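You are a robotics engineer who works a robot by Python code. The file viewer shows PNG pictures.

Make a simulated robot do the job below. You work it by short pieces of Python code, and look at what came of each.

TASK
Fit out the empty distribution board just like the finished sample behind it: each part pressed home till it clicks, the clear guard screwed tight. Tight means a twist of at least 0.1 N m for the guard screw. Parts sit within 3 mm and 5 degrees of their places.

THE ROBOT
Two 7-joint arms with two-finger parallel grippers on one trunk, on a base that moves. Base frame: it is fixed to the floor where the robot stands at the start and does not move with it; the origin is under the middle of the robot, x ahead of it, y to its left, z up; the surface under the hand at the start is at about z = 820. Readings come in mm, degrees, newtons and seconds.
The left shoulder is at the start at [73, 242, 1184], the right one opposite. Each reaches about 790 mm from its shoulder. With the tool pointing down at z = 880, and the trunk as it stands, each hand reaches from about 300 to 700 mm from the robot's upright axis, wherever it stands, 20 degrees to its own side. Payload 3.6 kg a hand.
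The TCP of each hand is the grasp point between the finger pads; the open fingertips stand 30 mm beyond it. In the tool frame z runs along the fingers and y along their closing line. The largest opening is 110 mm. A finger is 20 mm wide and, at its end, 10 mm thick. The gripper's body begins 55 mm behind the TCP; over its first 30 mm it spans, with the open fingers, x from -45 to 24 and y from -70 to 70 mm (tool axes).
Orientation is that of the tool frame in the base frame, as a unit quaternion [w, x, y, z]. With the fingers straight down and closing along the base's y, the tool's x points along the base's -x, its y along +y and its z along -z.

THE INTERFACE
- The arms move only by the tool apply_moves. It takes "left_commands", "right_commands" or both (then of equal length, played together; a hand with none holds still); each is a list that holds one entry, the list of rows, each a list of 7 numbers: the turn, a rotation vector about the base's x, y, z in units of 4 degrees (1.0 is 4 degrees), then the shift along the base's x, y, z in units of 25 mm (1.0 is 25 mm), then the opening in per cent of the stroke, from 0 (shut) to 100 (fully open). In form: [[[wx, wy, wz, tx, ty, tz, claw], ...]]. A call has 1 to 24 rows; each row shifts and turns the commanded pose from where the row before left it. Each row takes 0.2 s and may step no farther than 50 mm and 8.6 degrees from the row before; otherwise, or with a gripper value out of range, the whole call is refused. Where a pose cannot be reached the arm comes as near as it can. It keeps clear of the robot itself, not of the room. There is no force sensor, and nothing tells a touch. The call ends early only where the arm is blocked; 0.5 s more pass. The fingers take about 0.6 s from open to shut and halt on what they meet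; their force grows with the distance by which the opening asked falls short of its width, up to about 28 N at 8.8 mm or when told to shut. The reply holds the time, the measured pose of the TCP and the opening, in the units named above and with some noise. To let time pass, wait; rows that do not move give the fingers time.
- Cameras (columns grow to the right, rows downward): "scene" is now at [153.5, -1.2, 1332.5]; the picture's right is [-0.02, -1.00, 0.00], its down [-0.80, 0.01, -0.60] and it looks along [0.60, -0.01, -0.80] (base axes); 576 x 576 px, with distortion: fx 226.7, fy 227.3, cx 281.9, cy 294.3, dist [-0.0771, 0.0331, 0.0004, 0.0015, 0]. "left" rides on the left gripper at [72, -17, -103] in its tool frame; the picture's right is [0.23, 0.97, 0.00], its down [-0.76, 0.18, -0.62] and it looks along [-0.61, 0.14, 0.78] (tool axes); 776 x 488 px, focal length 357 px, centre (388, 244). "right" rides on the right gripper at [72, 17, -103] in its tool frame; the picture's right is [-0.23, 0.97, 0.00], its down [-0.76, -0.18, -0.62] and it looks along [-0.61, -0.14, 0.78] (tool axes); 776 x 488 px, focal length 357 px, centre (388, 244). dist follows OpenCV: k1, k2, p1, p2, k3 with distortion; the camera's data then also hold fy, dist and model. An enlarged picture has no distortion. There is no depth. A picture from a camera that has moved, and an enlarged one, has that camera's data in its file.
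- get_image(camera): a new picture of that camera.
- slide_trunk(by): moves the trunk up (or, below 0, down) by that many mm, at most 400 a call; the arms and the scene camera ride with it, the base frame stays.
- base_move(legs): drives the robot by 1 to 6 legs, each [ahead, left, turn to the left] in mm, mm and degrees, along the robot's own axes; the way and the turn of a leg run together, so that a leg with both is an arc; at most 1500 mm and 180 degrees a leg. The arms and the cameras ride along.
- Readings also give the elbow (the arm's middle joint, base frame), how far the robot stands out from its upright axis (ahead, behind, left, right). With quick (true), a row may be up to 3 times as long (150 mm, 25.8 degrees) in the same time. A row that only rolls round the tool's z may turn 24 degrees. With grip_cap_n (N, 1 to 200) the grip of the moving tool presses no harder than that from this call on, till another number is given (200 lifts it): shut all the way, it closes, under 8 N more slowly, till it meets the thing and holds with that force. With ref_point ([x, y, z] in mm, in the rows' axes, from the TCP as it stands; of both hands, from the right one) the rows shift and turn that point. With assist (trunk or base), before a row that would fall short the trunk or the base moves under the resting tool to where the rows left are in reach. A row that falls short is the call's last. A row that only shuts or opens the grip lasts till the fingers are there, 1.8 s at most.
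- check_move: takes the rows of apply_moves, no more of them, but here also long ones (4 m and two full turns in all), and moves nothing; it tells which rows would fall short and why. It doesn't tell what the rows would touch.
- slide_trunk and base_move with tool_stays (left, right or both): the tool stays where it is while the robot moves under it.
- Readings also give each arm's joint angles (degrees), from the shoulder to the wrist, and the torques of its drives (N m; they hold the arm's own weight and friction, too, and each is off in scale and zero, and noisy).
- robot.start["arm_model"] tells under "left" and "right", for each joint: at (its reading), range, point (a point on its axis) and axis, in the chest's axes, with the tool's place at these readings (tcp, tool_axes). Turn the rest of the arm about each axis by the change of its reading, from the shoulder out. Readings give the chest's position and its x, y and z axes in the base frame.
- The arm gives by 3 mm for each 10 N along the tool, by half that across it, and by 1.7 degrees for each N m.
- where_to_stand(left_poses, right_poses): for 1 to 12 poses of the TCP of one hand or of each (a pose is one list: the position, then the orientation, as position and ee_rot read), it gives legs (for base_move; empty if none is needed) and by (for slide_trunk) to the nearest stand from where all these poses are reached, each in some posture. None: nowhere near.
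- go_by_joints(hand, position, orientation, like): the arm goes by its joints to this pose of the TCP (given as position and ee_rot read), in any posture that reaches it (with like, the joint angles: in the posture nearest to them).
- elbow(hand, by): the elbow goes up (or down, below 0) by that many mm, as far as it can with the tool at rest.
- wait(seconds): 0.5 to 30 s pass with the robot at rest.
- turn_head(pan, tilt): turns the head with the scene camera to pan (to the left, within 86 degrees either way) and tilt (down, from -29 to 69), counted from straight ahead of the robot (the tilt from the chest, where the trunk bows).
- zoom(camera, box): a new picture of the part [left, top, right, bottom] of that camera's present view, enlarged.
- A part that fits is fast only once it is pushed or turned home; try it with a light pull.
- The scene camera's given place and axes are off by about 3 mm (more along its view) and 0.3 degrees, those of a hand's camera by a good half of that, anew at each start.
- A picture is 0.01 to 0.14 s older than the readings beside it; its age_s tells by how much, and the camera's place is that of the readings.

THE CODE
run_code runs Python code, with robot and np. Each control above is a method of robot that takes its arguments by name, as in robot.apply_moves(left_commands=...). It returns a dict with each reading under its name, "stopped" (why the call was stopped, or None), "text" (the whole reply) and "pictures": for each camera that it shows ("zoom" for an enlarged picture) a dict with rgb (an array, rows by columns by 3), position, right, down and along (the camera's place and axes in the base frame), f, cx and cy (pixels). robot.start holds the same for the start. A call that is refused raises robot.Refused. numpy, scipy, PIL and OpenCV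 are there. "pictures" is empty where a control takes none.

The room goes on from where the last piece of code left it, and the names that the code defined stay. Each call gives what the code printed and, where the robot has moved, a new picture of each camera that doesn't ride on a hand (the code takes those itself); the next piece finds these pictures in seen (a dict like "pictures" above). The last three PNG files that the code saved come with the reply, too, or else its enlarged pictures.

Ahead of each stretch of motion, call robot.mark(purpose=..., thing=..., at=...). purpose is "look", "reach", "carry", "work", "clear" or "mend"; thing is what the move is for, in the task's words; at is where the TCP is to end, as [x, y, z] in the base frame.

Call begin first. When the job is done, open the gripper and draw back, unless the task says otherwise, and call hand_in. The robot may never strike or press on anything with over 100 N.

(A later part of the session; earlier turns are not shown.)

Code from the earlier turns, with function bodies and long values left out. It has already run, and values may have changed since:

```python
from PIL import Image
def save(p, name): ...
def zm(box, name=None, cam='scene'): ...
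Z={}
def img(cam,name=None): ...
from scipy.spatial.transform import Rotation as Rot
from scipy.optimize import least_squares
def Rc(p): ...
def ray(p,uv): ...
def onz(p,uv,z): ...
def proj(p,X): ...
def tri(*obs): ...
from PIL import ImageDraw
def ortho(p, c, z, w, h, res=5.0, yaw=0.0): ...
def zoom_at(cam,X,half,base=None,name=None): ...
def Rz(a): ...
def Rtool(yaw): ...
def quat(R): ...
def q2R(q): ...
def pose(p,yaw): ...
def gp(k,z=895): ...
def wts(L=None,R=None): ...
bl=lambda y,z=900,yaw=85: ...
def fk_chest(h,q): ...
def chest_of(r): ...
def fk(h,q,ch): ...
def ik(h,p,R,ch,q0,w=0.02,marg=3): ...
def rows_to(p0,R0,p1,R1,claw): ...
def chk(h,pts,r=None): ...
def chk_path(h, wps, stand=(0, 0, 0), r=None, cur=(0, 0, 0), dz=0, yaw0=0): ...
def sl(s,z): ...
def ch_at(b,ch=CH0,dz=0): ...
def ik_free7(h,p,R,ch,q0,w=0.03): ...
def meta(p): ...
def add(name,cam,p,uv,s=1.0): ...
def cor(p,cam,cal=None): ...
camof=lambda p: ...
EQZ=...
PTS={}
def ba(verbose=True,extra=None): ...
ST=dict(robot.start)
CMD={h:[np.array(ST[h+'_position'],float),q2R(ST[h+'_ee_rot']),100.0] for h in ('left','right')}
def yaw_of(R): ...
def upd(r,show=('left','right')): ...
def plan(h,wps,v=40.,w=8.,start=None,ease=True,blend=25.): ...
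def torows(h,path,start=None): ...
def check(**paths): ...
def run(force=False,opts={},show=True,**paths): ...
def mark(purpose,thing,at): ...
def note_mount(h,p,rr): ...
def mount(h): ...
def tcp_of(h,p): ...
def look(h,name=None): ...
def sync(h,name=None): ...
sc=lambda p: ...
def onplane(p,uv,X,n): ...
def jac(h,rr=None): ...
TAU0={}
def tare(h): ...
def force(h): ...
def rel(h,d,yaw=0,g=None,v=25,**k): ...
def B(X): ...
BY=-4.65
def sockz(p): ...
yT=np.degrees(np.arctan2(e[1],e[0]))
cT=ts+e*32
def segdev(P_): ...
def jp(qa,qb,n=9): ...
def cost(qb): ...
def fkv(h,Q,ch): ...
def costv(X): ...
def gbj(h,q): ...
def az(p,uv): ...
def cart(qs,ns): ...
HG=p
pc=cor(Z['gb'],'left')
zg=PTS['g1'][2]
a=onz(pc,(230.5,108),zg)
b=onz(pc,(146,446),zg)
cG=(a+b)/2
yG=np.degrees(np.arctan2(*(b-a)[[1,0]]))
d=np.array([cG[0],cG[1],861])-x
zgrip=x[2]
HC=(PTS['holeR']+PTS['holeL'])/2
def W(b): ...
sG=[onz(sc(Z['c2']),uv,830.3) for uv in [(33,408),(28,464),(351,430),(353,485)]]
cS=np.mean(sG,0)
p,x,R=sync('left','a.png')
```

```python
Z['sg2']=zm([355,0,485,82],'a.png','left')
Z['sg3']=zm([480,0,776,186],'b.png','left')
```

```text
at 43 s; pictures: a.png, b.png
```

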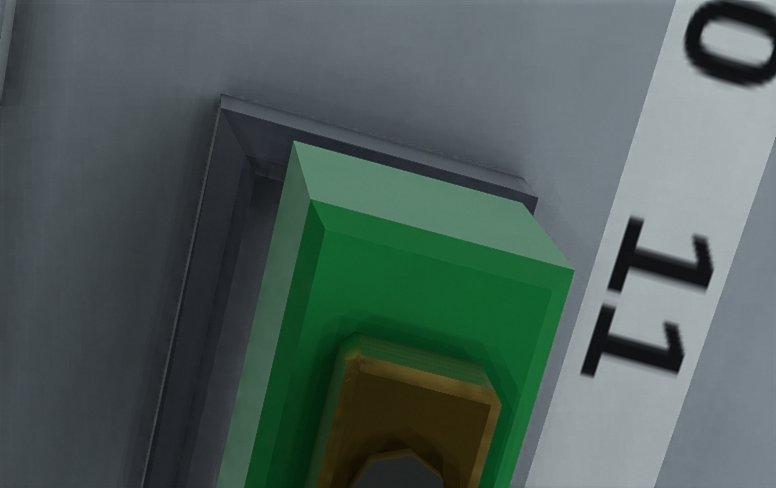

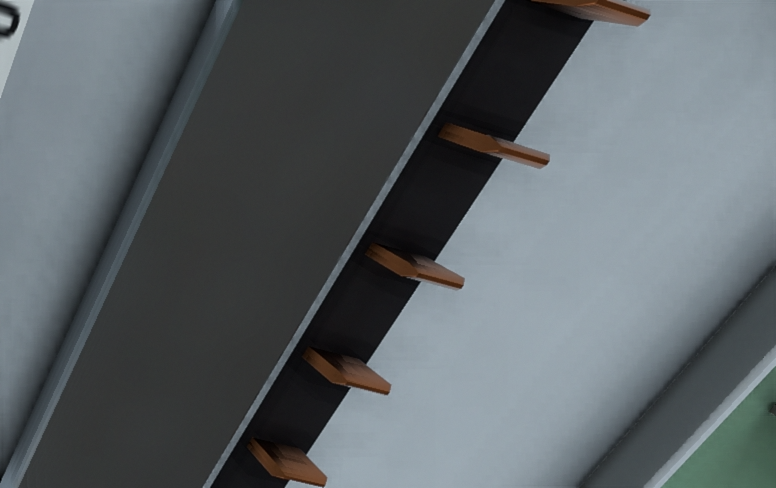

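```python
def zbywidth(pc,u1,u2,w):
    a,b=onz(pc,u1,830),onz(pc,u2,830); k=w/np.linalg.norm(a-b); z=pc['position'][2]-(pc['position'][2]-830)*k
    return onz(pc,u1,z),onz(pc,u2,z)
pc=cor(Z['sg2'],'left')
s1,s2=zbywidth(pc,(221,107),(537,198),20.6); b1,b2=zbywidth(pc,(294,141),(522,202),14.0); t1,t2=zbywidth(pc,(311,198),(574,269),14.0)
for v in (s1,s2,b1,b2,t1,t2): print(B(v))
zs=830.3; zb=x[2]-(zgrip-820.3)
s1,s2=onz(pc,(221,107),zs),onz(pc,(537,198),zs); b1,b2=onz(pc,(294,141),zb),onz(pc,(522,202),zb)
print(B(s1),B(s2),B(b1),B(b2), B(onz(pc,(142,487),zs)),B(onz(pc,(216,487),zb)))
```

```text
[-79.7  -23.85 830.96]
[-59.1  -23.96 830.96]
[-75.41 -23.55 840.23]
[-61.41 -23.41 840.23]
[-75.29 -23.39 862.  ]
[-61.29 -23.32 862.  ]
[-79.68 -23.92 830.3 ] [-58.99 -24.03 830.3 ] [-75.47 -23.45 841.14] [-61.56 -23.31 841.14] [-79.67 -46.69 830.3 ] [-75.41 -42.88 841.14]
at 43 s; pictures: none, as the robot has not moved
```

```python
d=Rz(BY)@np.array([-0.9,-3.85,0])
run(left=plan('left',[(CMD['left'][0]+d+[0,0,-4],None,None),(CMD['left'][0]+d+[0,0,-9],None,None)],v=5,blend=0))
p,x,R=sync('left'); tare('left')
Z['a']=zm([355,0,485,82],'a.png','left'); Z['b_']=zm([264,352,328,416],'b.png')
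```

```text
left t 44.3 [394.8  32.3 872.6] err [-2.78  1.18 -0.4 ] yaw -94.62 roterr [-0.15  0.33  0.03] gap 13.1 
   q [  77.    6.  -96.  114.  104. -112.   50.] tau [12.18 -2.31  5.74  2.43 -0.09  0.01  0.04]
left true [396.36  32.4  873.45] yaw -94.65 tilt [-0.42 -0.04] minus cmd [-1.22  1.27  0.45] [-0.04  0.42 -0.  ]
at 44 s; pictures: scene, a.png, b.png
```

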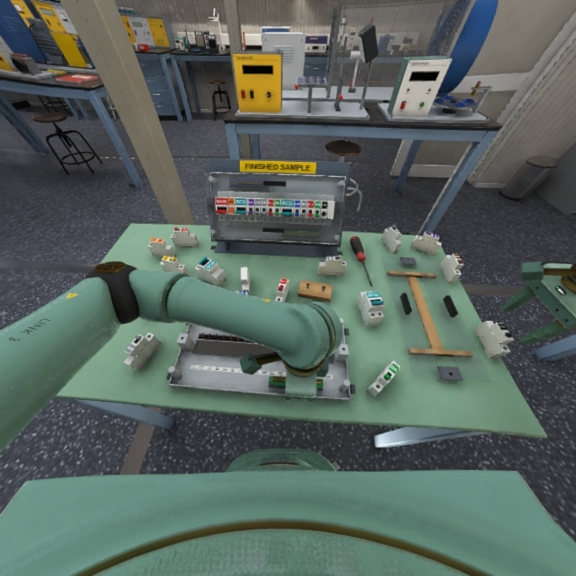

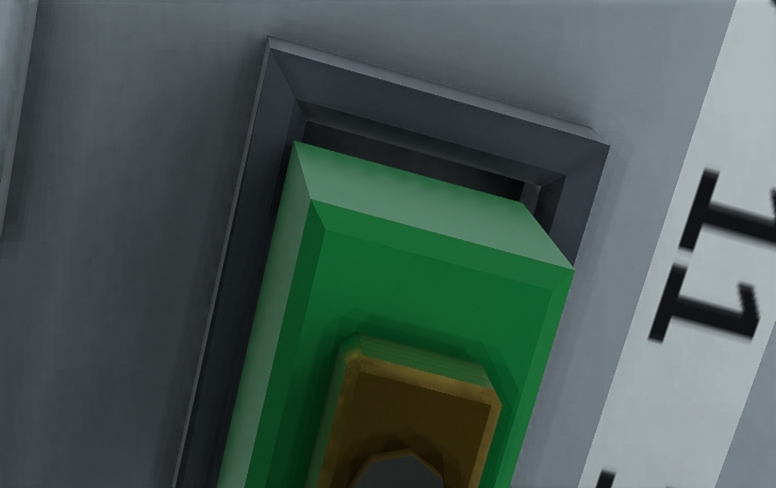

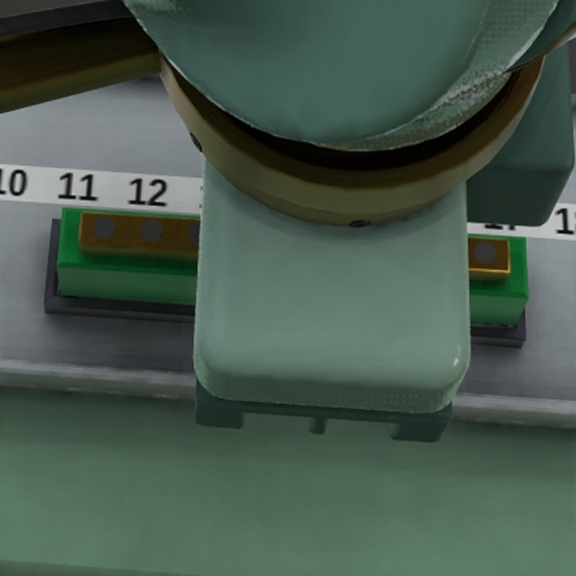

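```python
pc=cor(Z['a'],'left'); zb=x[2]-(zgrip-820.3)
s1,s2=onz(pc,(269,47),zs),onz(pc,(610,146),zs); b1,b2=onz(pc,(294,141),zb),onz(pc,(522,202),zb)
print(B(s1),B(s2),B(b1),B(b2))
e=B((s1+s2)/2)+[0,-3.35,0]-B((b1+b2)/2); e[2]=0; print('corr',e)
mark('work','green terminal bar',[x[0],x[1],865])
c0=CMD['left'][0]+Rz(BY)@e
run(left=plan('left',[(c0+[0,0,-1],None,None),(c0+[0,0,-17],None,None)],v=2.5,blend=0,ease=False)); force('left'); p,x,R=sync('left')
Z['a']=zm([355,0,485,82],'a.png','left')
```

```text
[-79.37 -22.76 830.3 ] [-58.55 -22.85 830.3 ] [-76.88 -26.72 832.09] [-62.96 -26.59 832.09]
corr [0.96 0.51 0.  ]
left t 45.9 [396.6  33.1 864.9] err [-1.98  1.55  8.9 ] yaw -94.62 roterr [-0.08 -0.08  0.03] gap 13.1 
   q [  76.    6.  -96.  112.  102. -111.   49.] tau [ 7.12 -0.19  1.12 -1.53 -1.02  0.02  0.03]
   force by hand [  3.6   -5.32 -24.71]
left true [396.3   32.65 865.55] yaw -94.72 tilt [-0.02  0.16] minus cmd [-2.28  1.1   9.55] [ 0.16  0.02 -0.08]
at 46 s; pictures: scene, a.png
```

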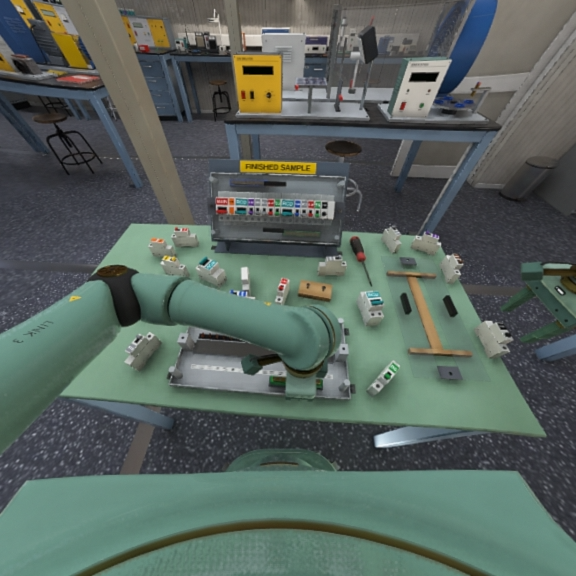

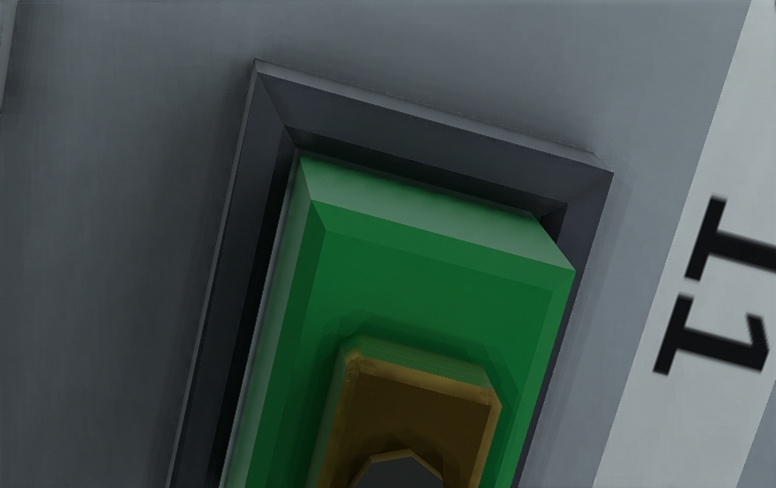

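```python
z0=x[2]
rel('left',[-1,0.5,12.5],v=4); force('left'); p,x,R=sync('left'); print('rise',x[2]-z0)
Z['a']=zm([355,0,485,82],'a.png','left')
```

```text
left t 48.0 [396.3  33.  868.8] err [-1.28  0.95  0.3 ] yaw -94.62 roterr [-0.01 -0.16  0.03] gap 13.1 
   q [  77.    6.  -96.  113.  103. -111.   50.] tau [11.85 -0.86  5.83  1.23 -0.1  -0.21  0.06]
   force by hand [ 1.21  1.53 -1.65]
left true [398.09  32.55 868.77] yaw -94.71 tilt [-0.02 -0.08] minus cmd [0.51 0.5  0.27] [-0.08  0.02 -0.06]
rise 3.219452123673932
at 48 s; pictures: scene, a.png
```

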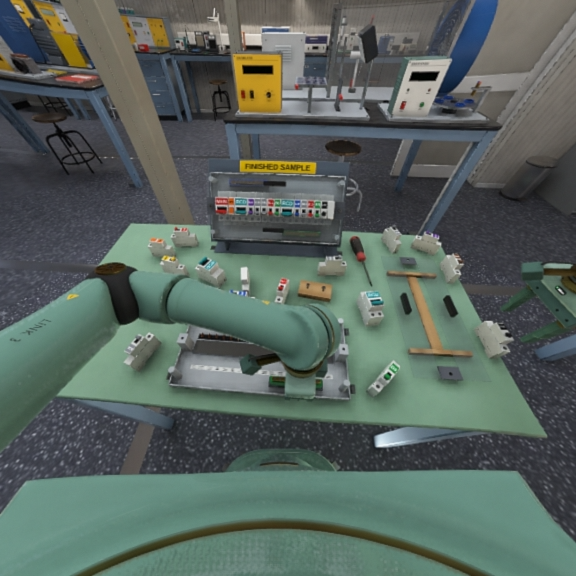

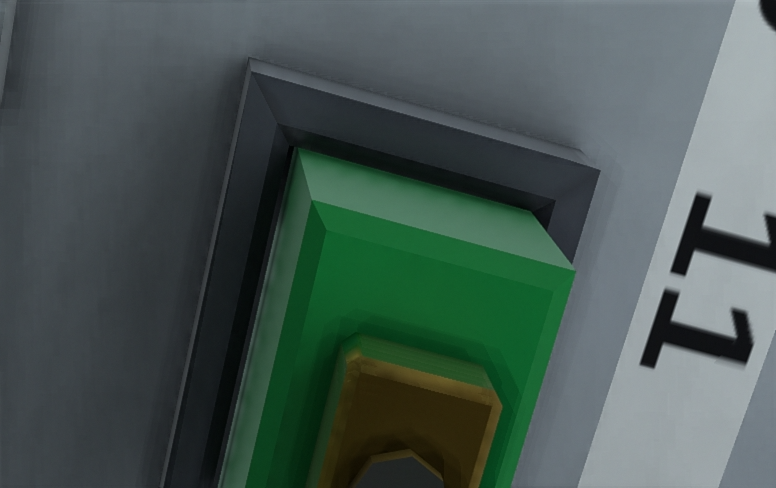

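```python
mark('mend','green terminal bar',[x[0],x[1],865])
c0=CMD['left'][0].copy()
rel('left',[0,0,7],v=4,show=False); tare('left')
run(left=plan('left',[(c0+[0,0,-15.5],None,None)],v=2.5,blend=0,ease=False)); force('left'); p,x,R=sync('left'); z0=x[2]
Z['a']=zm([355,0,485,82],'a.png','left')
rel('left',[0,0,15.5],v=4); force('left'); p,x,R=sync('left'); print('rise',x[2]-z0)
Z['b_']=zm([355,0,485,82],'b.png','left')
```

```text
left t 50.8 [395.8  32.2 865.1] err [-1.78  0.15 12.1 ] yaw -94.62 roterr [-0.01 -0.16  0.03] gap 13.1 
   q [  76.    6.  -96.  112.  102. -112.   49.] tau [ 5.28  1.34 -1.83 -1.44 -0.55  0.19  0.03]
   force by hand [  2.04  -3.78 -31.6 ]
left true [396.22  32.8  865.82] yaw -94.70 tilt [0.13 0.08] minus cmd [-1.35  0.75 12.82] [ 0.08 -0.13 -0.05]
left t 52.2 [396.6  33.5 868.8] err [-0.98  1.45  0.3 ] yaw -94.62 roterr [-0.17 -0.16  0.03] gap 13.1 
   q [  76.    6.  -96.  113.  103. -111.   50.] tau [11.79 -1.11  5.84  2.32 -0.01 -0.18  0.02]
   force by hand [ 0.68  0.9  -0.35]
left true [395.77  32.49 868.09] yaw -94.67 tilt [ 0.06 -0.25] minus cmd [-1.81  0.44 -0.41] [-0.25 -0.06 -0.02]
rise 2.2735086420910875
at 52 s; pictures: scene, a.png, b.png
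```

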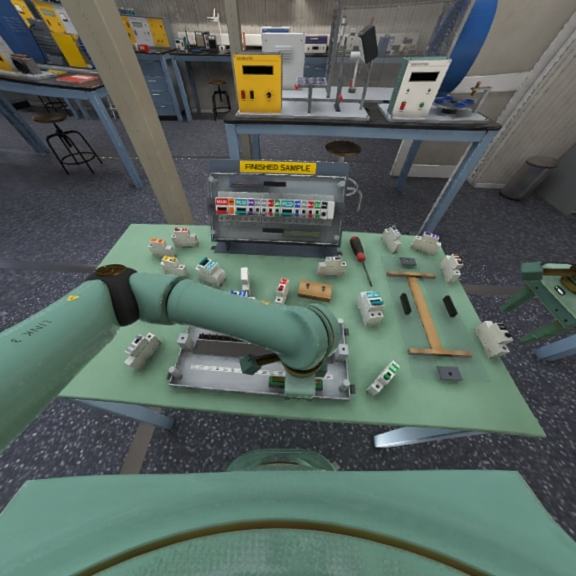

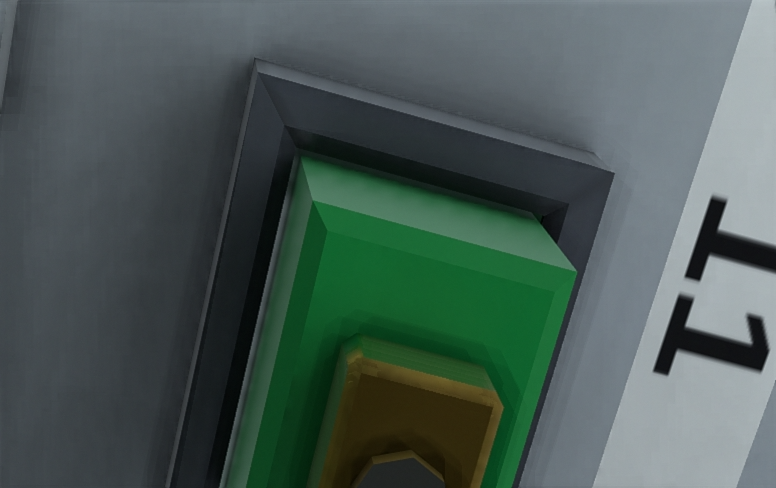

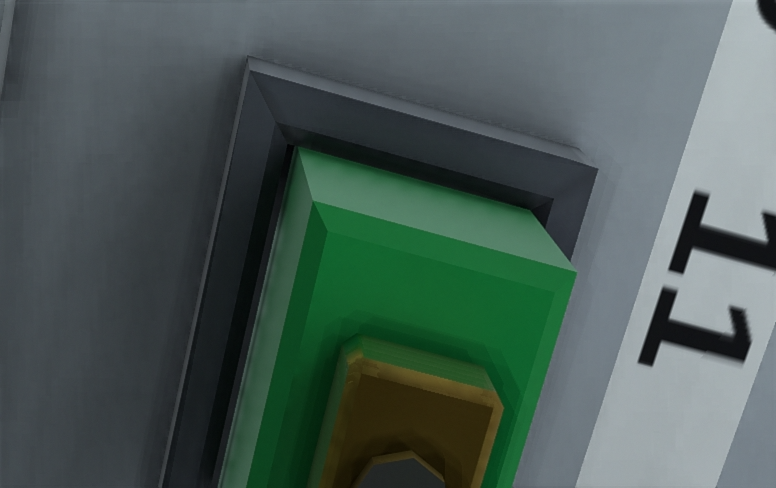

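```python
zr=zm([290,10,450,110],None,'right')
pc=cor(zr,'right'); s1,s2=zbywidth(pc,(148,130),(437,54),20.6); t1,t2=zbywidth(pc,(176,216),(389,160),14.0)
xr,Rr=tcp_of('right',zr); print('blue top over rim',t1[2]-s1[2],'in tool',Rr.T@((s1+s2)/2-xr),Rr.T@((t1+t2)/2-xr))
pc=cor(Z['a'],'left'); s1,s2=zbywidth(pc,(256,70),(614,173),20.6); t1,t2=zbywidth(pc,(312,200),(577,271),14.0)
xr,Rr=tcp_of('left',Z['a']); print('green top over rim',t1[2]-s1[2],'in tool',Rr.T@((s1+s2)/2-xr),Rr.T@((t1+t2)/2-xr))
Z['b_']=zm([264,352,328,416],'b.png'); Z['c_']=zm([203,295,267,359],'c.png'); pL=img('left','a.png')
```

```text
blue top over rim 14.812485366108262 in tool [57.74  1.23 34.59] [54.52  0.93 19.77]
green top over rim 14.496660665138052 in tool [59.41  0.33 33.64] [56.06  0.45 19.14]
at 52 s; pictures: b.png, c.png, a.png
```

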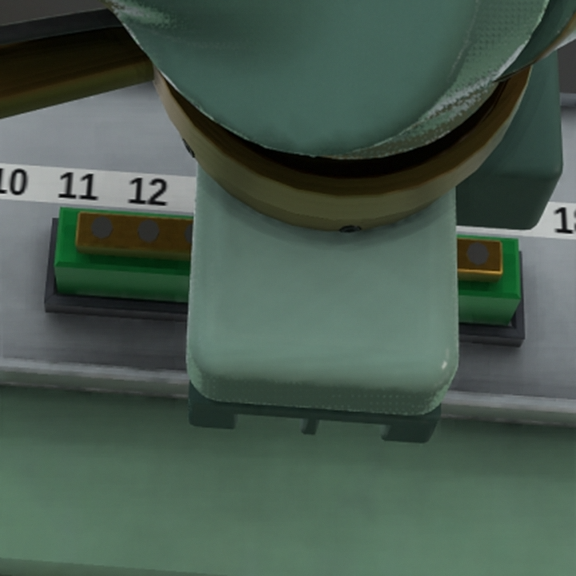

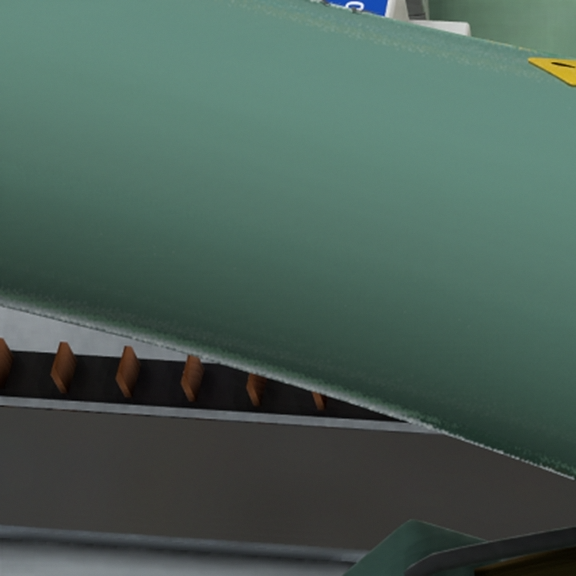

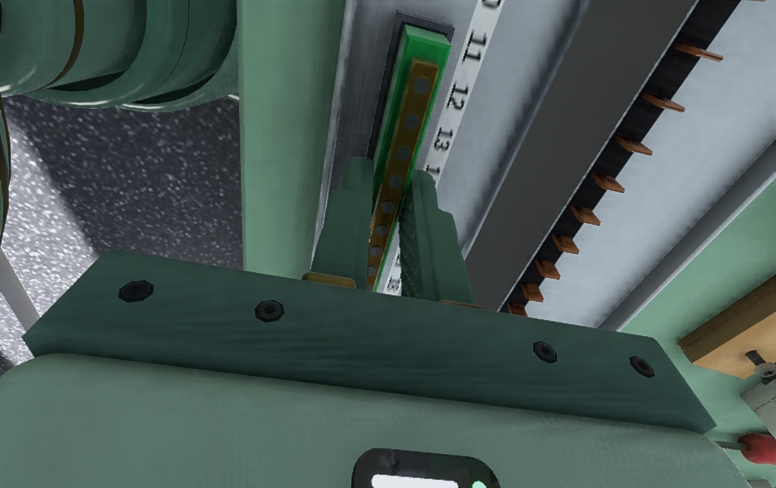

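```python
c0=CMD['left'][0].copy()
rel('left',[0,0,24],v=12,show=False); tare('left')
run(left=plan('left',[(c0+[0.3,0,4],None,None)],v=10),show=False); p,x,R=sync('left')
run(left=plan('left',[(c0+[0.3,0,-18],None,None)],v=3,blend=0,ease=False)); force('left'); p,x,R=sync('left'); z0=x[2]
Z['a']=zm([355,0,485,82],'a.png','left')
```

```text
left true [397.17  32.43 872.69] yaw -94.56 tilt [-0.03  0.03] minus cmd [-0.71  0.38  0.19] [0.03 0.03 0.09]
left t 56.2 [396.   31.9 863.5] err [-1.88 -0.15 13.  ] yaw -94.62 roterr [-0.08 -0.08  0.03] gap 13.6 
   q [  76.    6.  -96.  112.  102. -111.   49.] tau [ 4.08  0.5  -2.67 -1.67 -0.86  0.3   0.1 ]
   force by hand [  1.63  -6.87 -36.61]
left true [395.91  31.39 863.22] yaw -94.62 tilt [ 0.09 -0.11] minus cmd [-1.97 -0.66 12.72] [-0.11 -0.09  0.03]
at 56 s; pictures: scene, a.png
```

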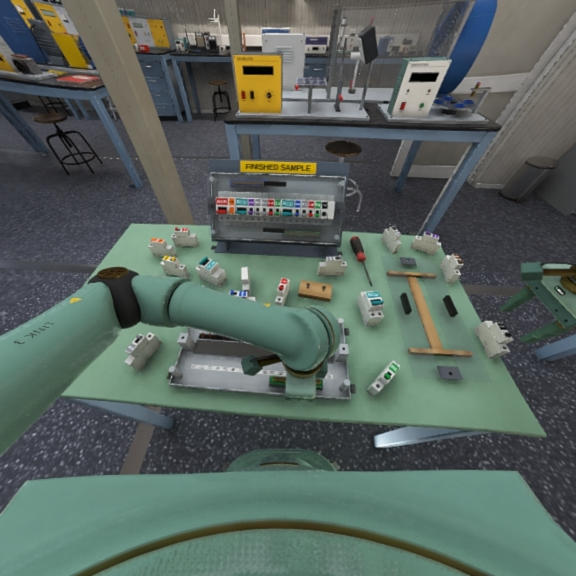

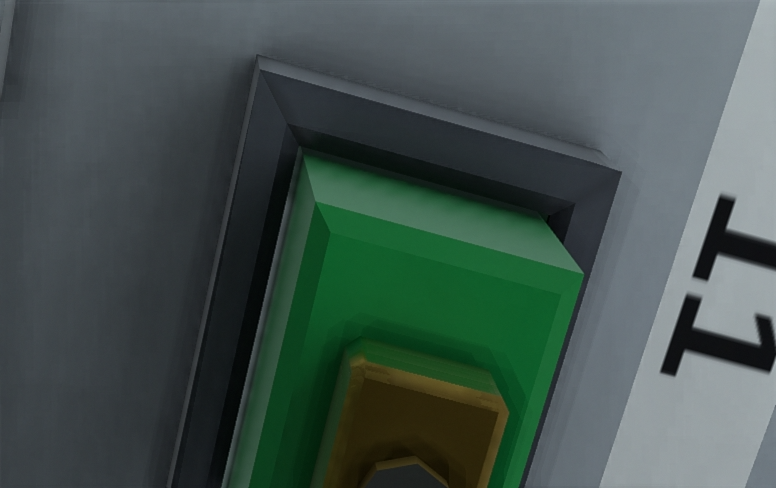

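```python
rel('left',[-0.7,0,16.3],v=4); force('left'); p,x,R=sync('left'); print('rise',x[2]-z0)
Z['b_']=zm([355,0,485,82],'b.png','left')
```

```text
left t 57.9 [397.1  31.1 867.4] err [-0.08 -0.95  0.6 ] yaw -94.62 roterr [-0.01 -0.16  0.03] gap 13.1 
   q [  76.    6.  -96.  113.  103. -111.   50.] tau [12.22 -2.1   5.74  2.09 -0.11 -0.14  0.09]
   force by hand [ 0.18 -0.45 -0.52]
left true [396.5   31.78 867.52] yaw -94.58 tilt [ 0.09 -0.04] minus cmd [-0.68 -0.28  0.72] [-0.05 -0.09  0.07]
rise 4.305234831750909
at 58 s; pictures: scene, b.png
```

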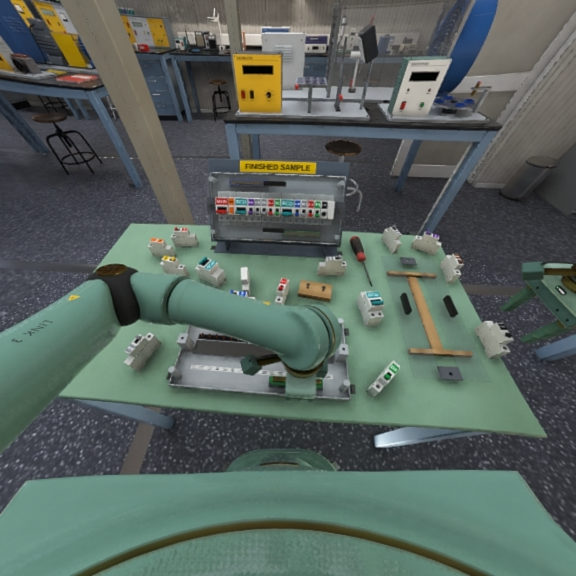

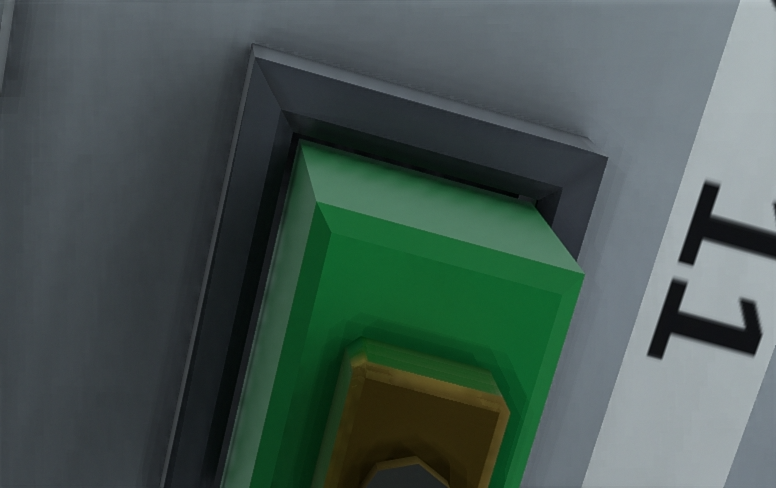

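```python
def fz(h):
    d=np.array(ST[h+'_joint torques'])-TAU0[h]; W_=np.array([1,1,1,1,3,3,3.])
    return np.linalg.lstsq(jac(h)[:3].T*W_[:,None],d*W_,rcond=None)[0]
def step(h,d,**k):
    run(**{h:[(CMD[h][0]+np.array(d,float),CMD[h][1],CMD[h][2])]},show=False)
    p=look(h); x,R=tcp_of(h,p); print('cmd %.1f read %.1f cam %.1f'%(CMD[h][0][2],ST[h+'_position'][2],x[2]),'xy',x[:2],'F',fz(h),'gap',ST[h+'_finger_gap']); return p
c0=CMD['left'][0].copy()
rel('left',[0,0,30],v=15,show=False)
run(left=plan('left',[(c0+[0.3,0,5],None,None)],v=12),show=False); tare('left')
for i in range(9): step('left',[0,0,-2])
Z['a']=zm([355,0,485,82],'a.png','left')
```

```text
cmd 869.8 read 870.0 cam 870.3 xy [397.37  31.55] F [ 0.77  1.47 -1.59] gap 13.1
cmd 867.8 read 869.5 cam 870.7 xy [396.95  32.75] F [ 1.78  0.99 -5.68] gap 13.1
cmd 865.8 read 865.0 cam 865.7 xy [397.3   32.27] F [ 3.33  1.05 -0.79] gap 13.1
cmd 863.8 read 864.7 cam 864.7 xy [396.34  30.34] F [ 1.5  -0.63 -2.82] gap 13.1
cmd 861.8 read 862.6 cam 863.1 xy [396.07  32.23] F [ 2.81 -0.51 -7.11] gap 13.1
cmd 859.8 read 862.6 cam 863.1 xy [396.05  32.23] F [  3.06  -2.73 -13.43] gap 13.1
cmd 857.8 read 862.6 cam 863.0 xy [396.03  32.25] F [  3.25  -3.52 -15.32] gap 13.1
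cmd 855.8 read 862.6 cam 863.0 xy [396.04  32.26] F [  2.92  -4.36 -22.06] gap 13.1
cmd 853.8 read 862.6 cam 863.0 xy [395.94  32.27] F [  2.88  -5.52 -26.05] gap 13.1
at 64 s; pictures: scene, a.png
```

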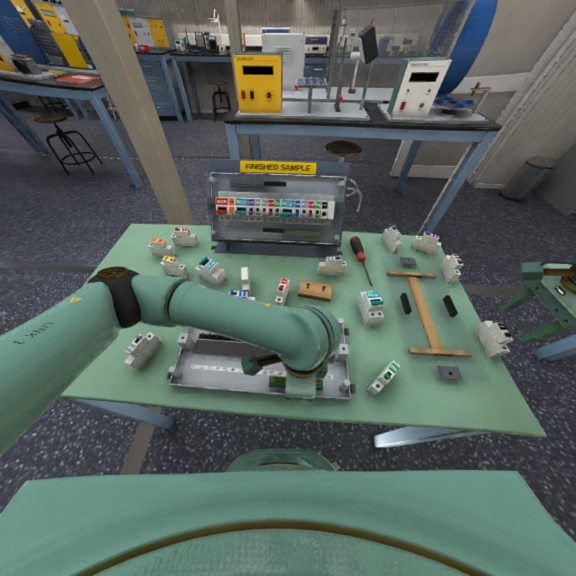

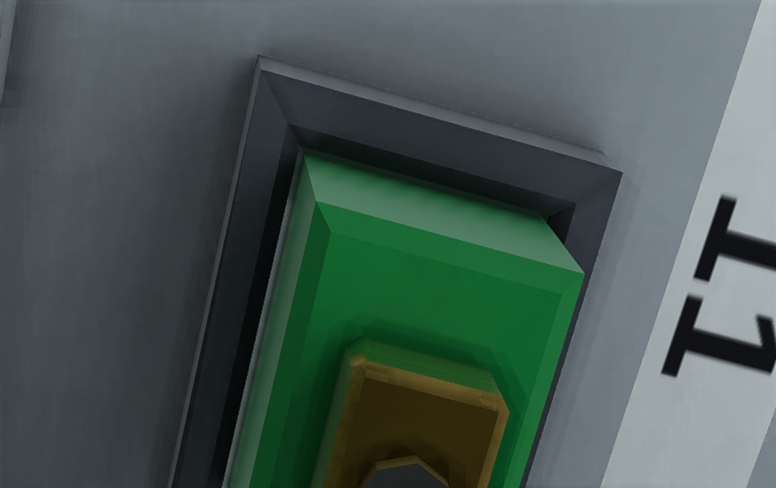

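```python
rel('left',[0,0,8.7],v=4,show=False)
for i in range(3): step('left',[0,0,1])
Z['b_']=zm([355,0,485,82],'b.png','left')
```

```text
cmd 863.5 read 862.6 cam 863.0 xy [395.92  32.27] F [0.87 0.69 1.35] gap 13.1
cmd 864.5 read 862.6 cam 863.0 xy [395.92  32.34] F [1.37 3.25 2.06] gap 13.1
cmd 865.5 read 862.6 cam 863.0 xy [395.98  32.35] F [1.13 1.79 7.29] gap 13.1
at 66 s; pictures: scene, b.png
```

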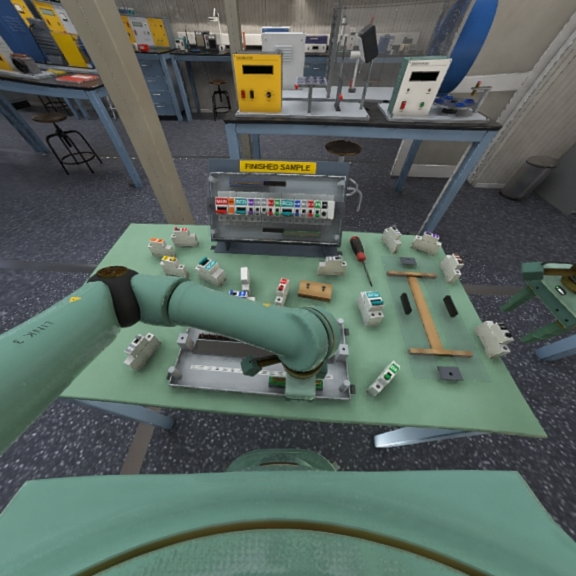

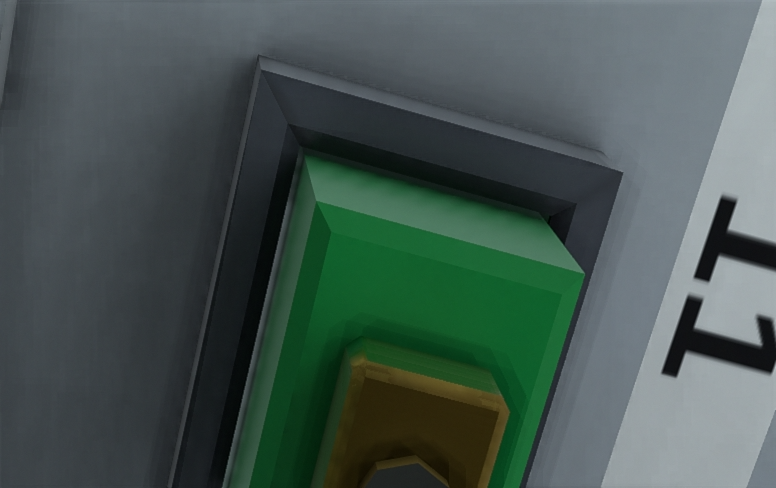

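```python
def release(h,g,dz=-2.5):
    run(**{h:[(CMD[h][0]+[0,0,dz],CMD[h][1],CMD[h][2]),(CMD[h][0]+[0,0,dz],CMD[h][1],g/1.1),(CMD[h][0]+[0,0,dz],CMD[h][1],g/1.1)]},show=False)
mark('clear','green terminal bar',[398,33,930])
release('left',26)
pc=cor(Z['gb'],'left'); cs=np.array([onz(pc,uv,884.5) for uv in [(441,192),(533,189),(484,399),(407,401)]]); cK=cs.mean(0); d=cs[3]+cs[2]-cs[0]-cs[1]; yK=np.degrees(np.arctan2(d[1],d[0])); print(cs,cK,yK)
OFF=2.5
def grasp_xy(c,yaw): return np.array([c[0],c[1],0])+Rz(yaw)@np.array([0,OFF,0])
g=grasp_xy(cK,yK)
mark('reach','blank module',g+[0,0,894])
run(left=plan('left',[(CMD['left'][0]+[0,0,85],None,None),(g+[0,0,955],Rtool(yK-90),60),(g+[0,0,930],None,None)]))
p,x,R=sync('left'); Z['k1']=zm([270,60,510,211],'a.png','left')
```

```text
[[647.04 151.43 884.5 ]
 [645.41 168.01 884.5 ]
 [689.12 173.48 884.5 ]
 [690.71 156.72 884.5 ]] [668.07 162.41 884.5 ] 7.016952771490054
left t 70.0 [667.8 167.  928.4] err [ 0.04  2.11 -1.6 ] yaw -83.19 roterr [-0.18  0.31 -0.21] gap 60.1 
   q [  83.   17.  -76.   72.  112. -115.    7.] tau [16.96  0.64  5.57  2.43 -0.1   0.1   0.03]
left true [668.74 167.03 929.11] yaw -83.24 tilt [-0.26 -0.17] minus cmd [ 0.98  2.14 -0.89] [-0.17  0.26 -0.26]
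at 70 s; pictures: scene, a.png
```

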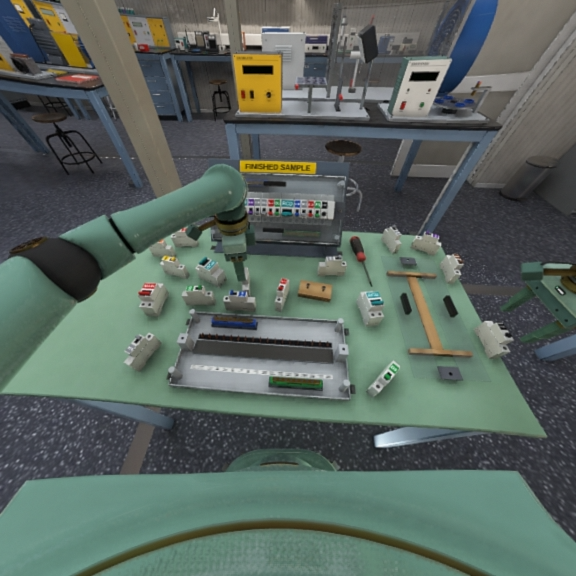

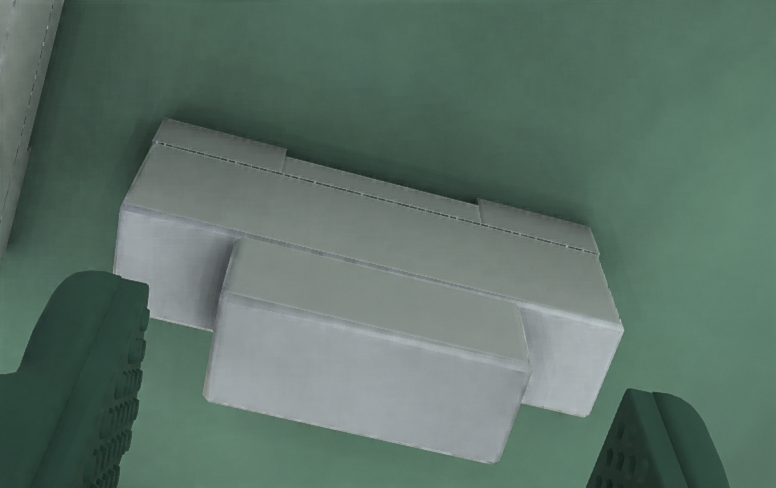

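```python
from scipy.ndimage import map_coordinates, gaussian_filter
DIM=dict(L=39.8,W=8.6,Hs=42.7,N=22.2,Hn=64.5,nx=18.1,nz=4.0,c=0.6)
def mod_model(D,wide=False):
    L,Wd,Hs,N,Hn,nx,nz,c=[D[k] for k in ('L','W','Hs','N','Hn','nx','nz','c')]
    if wide: Wd+=9
    pr=np.array([(-L,0),(-nx,0),(-nx,nz),(nx,nz),(nx,0),(L,0),(L,Hs),(N,Hs),(N,Hn),(-N,Hn),(-N,Hs),(-L,Hs)],float)
    n=len(pr); nor=[]
    for i in range(n):
        d=pr[(i+1)%n]-pr[i]; d/=np.linalg.norm(d); nor.append(np.array([d[1],0,-d[0]]))
    E=[]
    for i in range(n):
        a,b=pr[i],pr[(i+1)%n]; cc=c if i>=5 else 0.0
        for s in (1,-1): E.append((np.array([a[0],s*Wd,a[1]]),np.array([b[0],s*Wd,b[1]]),nor[i],np.array([0,s,0.]),cc))
        if i not in (2,3,7,10): E.append((np.array([a[0],-Wd,a[1]]),np.array([a[0],Wd,a[1]]),nor[i-1],nor[i],c if i>5 else 0.0))
    boxes=[([-L,-Wd,0],[-nx,Wd,nz]),([nx,-Wd,0],[L,Wd,nz]),([-L,-Wd,nz],[L,Wd,Hs]),([-N,-Wd,Hs],[N,Wd,Hn]),([-17,-Wd+2,Hn],[-5,Wd-2,Hn+7])]
    return E,boxes
def hits(o,X,lo,hi,eps=0.4):
    d=X-o; 
    with np.errstate(divide='ignore',invalid='ignore'):
        t0=(np.array(lo)+eps-o)/d; t1=(np.array(hi)-eps-o)/d
    tn=np.nanmax(np.minimum(t0,t1),1); tf=np.nanmin(np.maximum(t0,t1),1)
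    return (tn<tf)&(tn<0.997)&(tf>0)
def hand_boxes(h,p,gap=None):
    x,R=tcp_of(h,p); g=(ST[h+'_finger_gap'] if gap is None else gap)/2
    bs=[([-12,g-1.5,-20],[12,g+12,32]),([-12,-g-12,-20],[12,-g+1.5,32]),([-12,g-1,-60],[12,g+16,16]),([-12,-g-16,-60],[12,-g+1,16]),([-47,-72,-130],[26,72,-53])]
    return [(R,x,lo,hi) for lo,hi in bs]
def samples(E,boxes,Rm,tm,o,occ=(),stp=2.0,crease=False,spec=None):
    """returns the sample spec (edge index, fraction) of the visible outline"""
    ol=Rm.T@(o-tm); out=[]
    for i,(a,b,n1,n2,c) in enumerate(E):
        m=(a+b)/2; f1=(ol-m)@n1>0; f2=(ol-m)@n2>0
        if not(f1 or f2) or (f1 and f2 and not crease): continue
        ln=np.linalg.norm(b-a); k=max(int((ln-2)/stp),1); fr=(1+(np.arange(k)+0.5)*(ln-2)/k)/ln
        X=a+np.outer(fr,b-a); ok=np.ones(k,bool)
        for lo,hi in boxes: ok&=~hits(ol,X,lo,hi)
        Xw=X@Rm.T+tm
        for Ro,to,lo,hi in occ: ok&=~hits(Ro.T@(o-to),(Xw-to)@Ro,lo,hi,0)
        out+=[(i,f) for f in fr[ok]]
    return out
def spts(E,spec,ol):
    X=[];T_=[]
    for i,f in spec:
        a,b,n1,n2,c=E[i]; P_=a+f*(b-a)
        if c>0:
            v=P_-ol; w=np.cross(b-a,v); w*=np.sign(w@(n1+n2)); P_=P_-c*(n1 if w@n1<w@n2 else n2)
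        X.append(P_); T_.append((b-a)/np.linalg.norm(b-a))
    return np.array(X),np.array(T_)
def smooth(p):
    if '_g' not in p: p['_g']=gaussian_filter(np.log(np.asarray(p['rgb'],float)+25),(1,1,0))
    return p['_g']
def search(p,uv,nv,rng,tv=None):
    g=smooth(p); s=np.arange(-rng-1,rng+1.01,0.5); tv=np.c_[-nv[:,1],nv[:,0]]; pr=0
    for k in (-3,0,3):
        q=uv[:,None]+nv[:,None]*s[None,:,None]+k*tv[:,None]
        pr=pr+np.stack([map_coordinates(g[...,c],[q[...,1],q[...,0]],order=1,mode='nearest') for c in range(3)],-1)/3
    gr=np.linalg.norm(pr[:,4:]-pr[:,:-4],axis=2); s2=s[2:-2]
    w=gr*np.exp(-0.5*(s2/(rng*0.9))**2); j=np.clip(w.argmax(1),1,len(s2)-2); i=np.arange(len(j))
    a,b,c=gr[i,j-1],gr[i,j],gr[i,j+1]; den=a-2*b+c; off=np.where(den<-1e-9,0.5*(a-c)/np.minimum(den,-1e-9),0)
    H,W_=g.shape[:2]; ins=(uv[:,0]>4)&(uv[:,0]<W_-5)&(uv[:,1]>4)&(uv[:,1]<H-5)
    return s2[j]+np.clip(off,-1,1)*0.5,(b>0.035)&ins
def measure(pc,p,X,T_,rng_mm):
    uv=proj(pc,X); t=proj(pc,X+T_*0.5)-uv; t/=np.linalg.norm(t,axis=1)[:,None]; nv=np.c_[-t[:,1],t[:,0]]
    ppm=pc['f']/np.median((X-pc['position'])@Rc(pc)[2])
    s,ok=search(p,uv,nv,max(rng_mm*ppm,2.5)); return uv+nv*s[:,None],nv,ok,ppm
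def overlay(p,sets,name):
    im=Image.fromarray(np.asarray(p['rgb']).astype(np.uint8)); d=ImageDraw.Draw(im)
    for uv,col in sets:
        for u,v in uv: d.ellipse([u-1.2,v-1.2,u+1.2,v+1.2],fill=col)
    im.save(name)
def poseRT(v): return Rot.from_euler('ZYX',[v[3],v[4],v[5]],degrees=True).as_matrix(),np.array(v[:3])
def fit_mod(p,cam,v0,sig,wide=False,occ=(),rngs=(4,2.5,1.5,0.8,0.5),name=None,dims=None,pc=None):
    pc=pc or cor(meta(p),cam); o=pc['position']; v=np.array(v0,float); v0=v.copy(); D=dict(DIM); dk=list(dims or [])
    for rng in rngs:
        E,bx=mod_model(D,wide); Rm,tm=poseRT(v); spec=samples(E,bx,Rm,tm,o,occ); X,T_=spts(E,spec,Rm.T@(o-tm))
        m,nv,ok,ppm=measure(pc,p,X@Rm.T+tm,T_@Rm.T,rng)
        def res(x):
            Rm,tm=poseRT(x[:6]); X2=X
            if dk: X2=spts(mod_model({**D,**dict(zip(dk,x[6:]))},wide)[0],spec,Rm.T@(o-tm))[0]
            e=((proj(pc,X2@Rm.T+tm)-m)*nv).sum(1)[ok]/ppm
            sc_=max(rng/4,0.1); e=np.sign(e)*np.sqrt(np.log1p((e/sc_)**2))*sc_/0.25
            return np.r_[e,(x[:6]-v0)/sig,(x[6:]-[DIM[k] for k in dk])/1.0]
        s=least_squares(res,np.r_[v,[D[k] for k in dk]],diff_step=None,x_scale=1.0); v=s.x[:6]; D.update(zip(dk,s.x[6:]))
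    Rm,tm=poseRT(v); X=spts(mod_model(D,wide)[0],spec,Rm.T@(o-tm))[0]; uv=proj(pc,X@Rm.T+tm); e=((uv-m)*nv).sum(1)[ok]/ppm
    print('fit',v,'inl %d/%d rms %.2f'%((abs(e)<0.3).sum(),len(X),np.sqrt(np.mean(e[abs(e)<0.3]**2))),{k:round(D[k],2) for k in dk} or '')
    if name: overlay(p,[(uv,(255,0,0))],name)
    return v
ZT=820.3; SIGT=np.array([10,10,0.05,10,0.02,0.02])
al=['L','W','Hs','N','Hn','nx','nz']
v=fit_mod(Z['k1'],'left',[cK[0],cK[1],ZT,yK,0,0],SIGT,occ=hand_boxes('left',Z['k1']),name='a.png',dims=al)
v=fit_mod(Z['gb'],'left',[cK[0],cK[1],ZT,yK,0,0],SIGT,name='b.png',dims=al)
v=fit_mod(Z['t1'],'right',[cT[0],cT[1],ZT,yT,0,0],SIGT,occ=hand_boxes('right',Z['t1'],13),name='c.png',dims=al)
```

```text
fit [669.03 161.05 820.3    5.85  -0.     0.  ] inl 126/136 rms 0.06 {'L': np.float64(39.9), 'W': np.float64(8.6), 'Hs': np.float64(43.05), 'N': np.float64(22.42), 'Hn': np.float64(64.8), 'nx': np.float64(18.1), 'nz': np.float64(3.9)}
fit [668.22 162.17 820.3    5.98  -0.    -0.  ] inl 123/140 rms 0.09 {'L': np.float64(39.99), 'W': np.float64(8.62), 'Hs': np.float64(42.61), 'N': np.float64(22.35), 'Hn': np.float64(64.37), 'nx': np.float64(17.8), 'nz': np.float64(3.53)}
fit [ 486.16 -444.98  820.3    -4.1     0.     -0.  ] inl 97/107 rms 0.05 {'L': np.float64(39.8), 'W': np.float64(8.54), 'Hs': np.float64(42.8), 'N': np.float64(22.2), 'Hn': np.float64(64.5), 'nx': np.float64(17.82), 'nz': np.float64(3.86)}
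at 70 s; pictures: a.png, b.png, c.png
```

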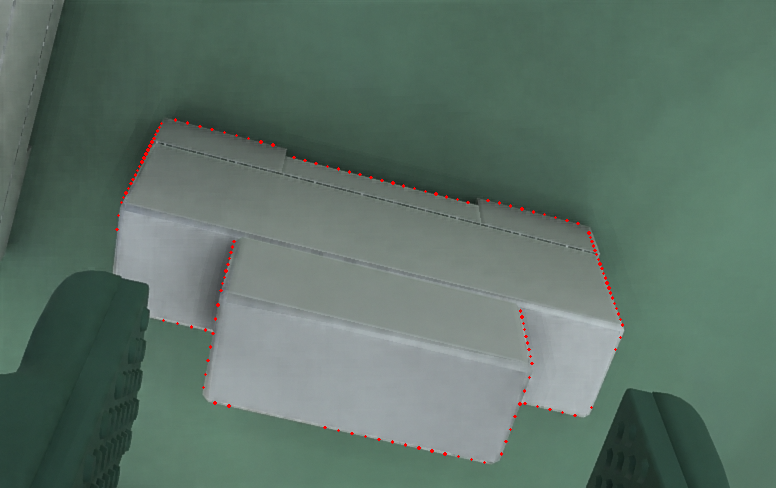

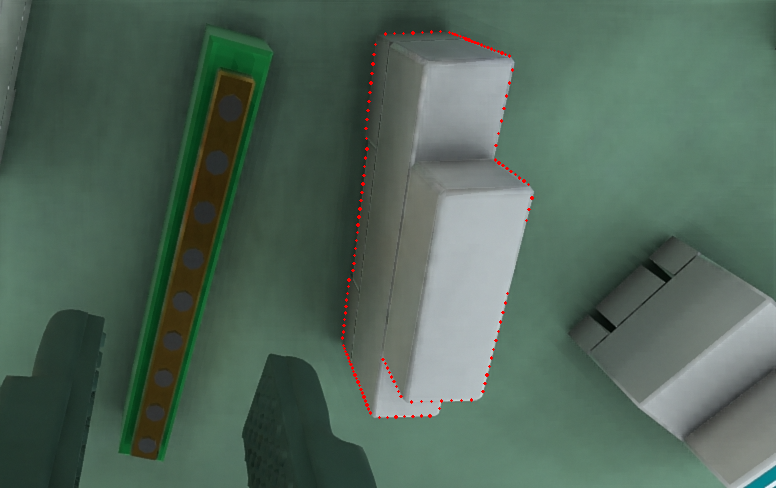

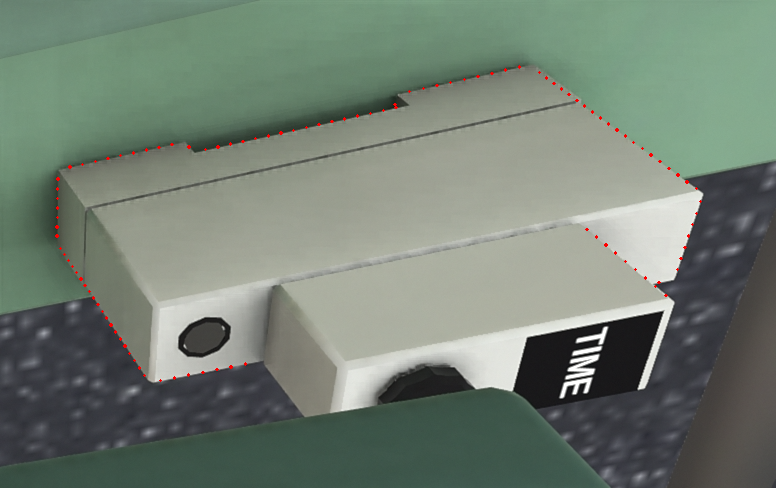

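```python
DIM.update(L=40.0,W=8.65,Hs=43.0,N=22.4,Hn=64.8,nx=18.05,nz=3.9)
SIGT=np.array([10,10,0.8,10,0.1,0.1]); OFF=3.0; GZ=74.5
def hover_fit(h,c,yaw,wide=False,name='a.png',rngs=(5,3,2,1.2,0.7,0.5),half=78):
    base=look(h); z=zoom_at(h,[c[0],c[1],ZT+38],half,base)
    v=fit_mod(z,h,[c[0],c[1],ZT,yaw,0,0],SIGT,wide,hand_boxes(h,z),rngs,name)
    x,R=tcp_of(h,z); print('  in tool',R.T@(v[:3]-x),'dyaw %.2f'%((v[3]-90-yaw_of(R)+180)%360-180)); return v,x,R
def descend(h,v,x,R,wide=False,g=58):
    tgt=v[:3]+Rz(v[3])@np.array([0,0 if wide else OFF,GZ]); d=tgt-x
    Rn=Rot.from_matrix(Rtool(v[3]-90)@R.T).as_matrix()@CMD[h][1]
    c=CMD[h][0]; run(**{h:plan(h,[(c+[d[0],d[1],min(-8,d[2]*0.3)],Rn,g),(c+d,None,None)],v=14,blend=0)},show=False)
v,x,R=hover_fit('left',[669,161],5.85)
descend('left',v,x,R)
v,x,R=hover_fit('left',v,v[3],name='b.png',rngs=(2,1.2,0.7,0.5),half=95)
```

```text
fit [669.08 160.91 819.96   5.87  -0.05   0.01] inl 128/136 rms 0.07 
  in tool [ -5.85   0.14 109.16] dyaw -0.89
fit [667.82 161.03 819.27   5.9   -0.06  -0.03] inl 107/116 rms 0.08 
  in tool [-1.47  1.58 74.81] dyaw -0.41
at 71 s; pictures: scene, a.png, b.png
```

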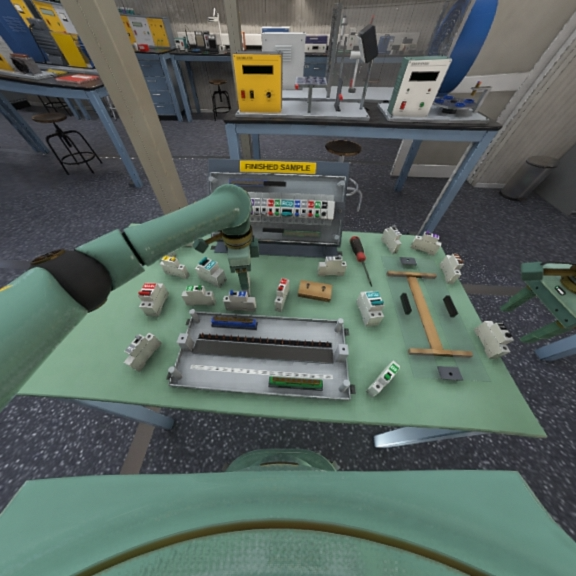

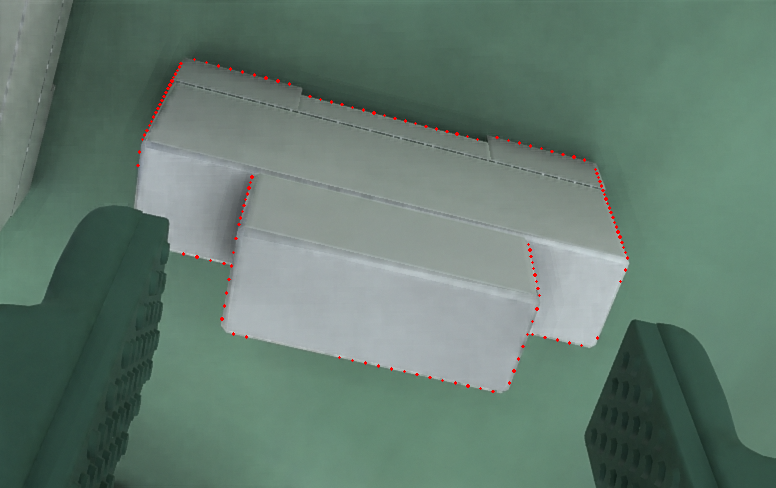

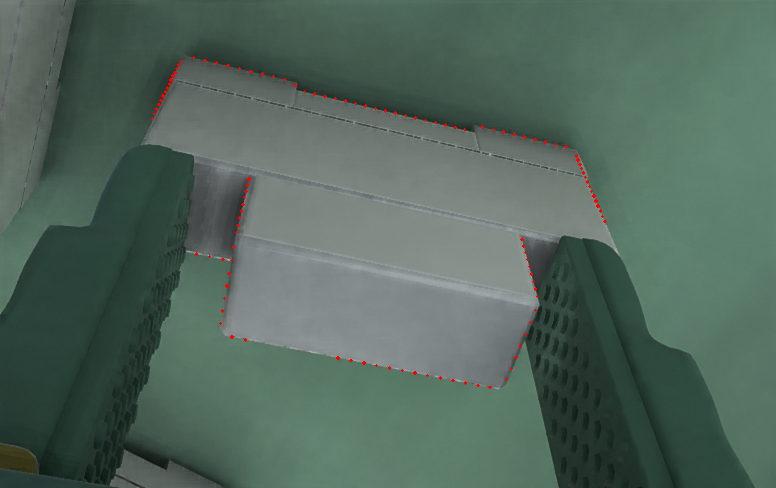

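```python
zz=zoom_at('left',[669,161,ZT+38],95); pc=cor(meta(zz),'left'); x,R=tcp_of('left',zz)
for z_ in (863,864,865):
    print(R.T@(onz(pc,(193,154),z_)-x),R.T@(onz(pc,(561,236),z_)-x),ST['left_finger_gap'])
run(left=plan('left',[(None,None,0)]))
def held_fit(h,t0,wide=False,name='a.png',rngs=(2.5,1.5,1,0.6,0.5)):
    base=look(h); x,R=tcp_of(h,base); c=x+R@t0; z=zoom_at(h,c+[0,0,38],95,base)
    v=fit_mod(z,h,[*c,yaw_of(R)+90,0,0],np.array([3,3,3,2,1.5,2]),wide,hand_boxes(h,z),rngs,name)
    Rm,tm=poseRT(v); t=R.T@(tm-x); Rr=R.T@Rm
    print('  held: in tool',t,'rot',np.degrees(Rot.from_matrix(Rr@(Rtool(-90).T).T).as_rotvec())); return t,Rr
HELD={}
HELD['left']=held_fit('left',np.array([-1.5,0,74.8]))
```

```text
[  8.4  -29.8   31.06] [ 8.02 30.53 31.16] 58.0
[  8.87 -29.7   30.06] [ 8.49 30.18 30.16] 58.0
[  9.33 -29.61  29.06] [ 8.96 29.83 29.16] 58.0
left t 72.2 [666.5 161.9 894.5] err [-1.3   0.15 -0.85] yaw -83.92 roterr [ 0.17 -0.05 -0.04] gap 44.0 
   q [  80.   16.  -77.   70.  106. -111.    4.] tau [16.47  0.49  5.46  1.92 -0.18  0.09  0.04]
fit [666.98 160.88 819.28   6.01  -0.13  -0.09] inl 85/91 rms 0.06 
  held: in tool [-1.59  0.27 75.01] rot [ 0.14 -0.26  0.05]
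at 72 s; pictures: scene, a.png
```

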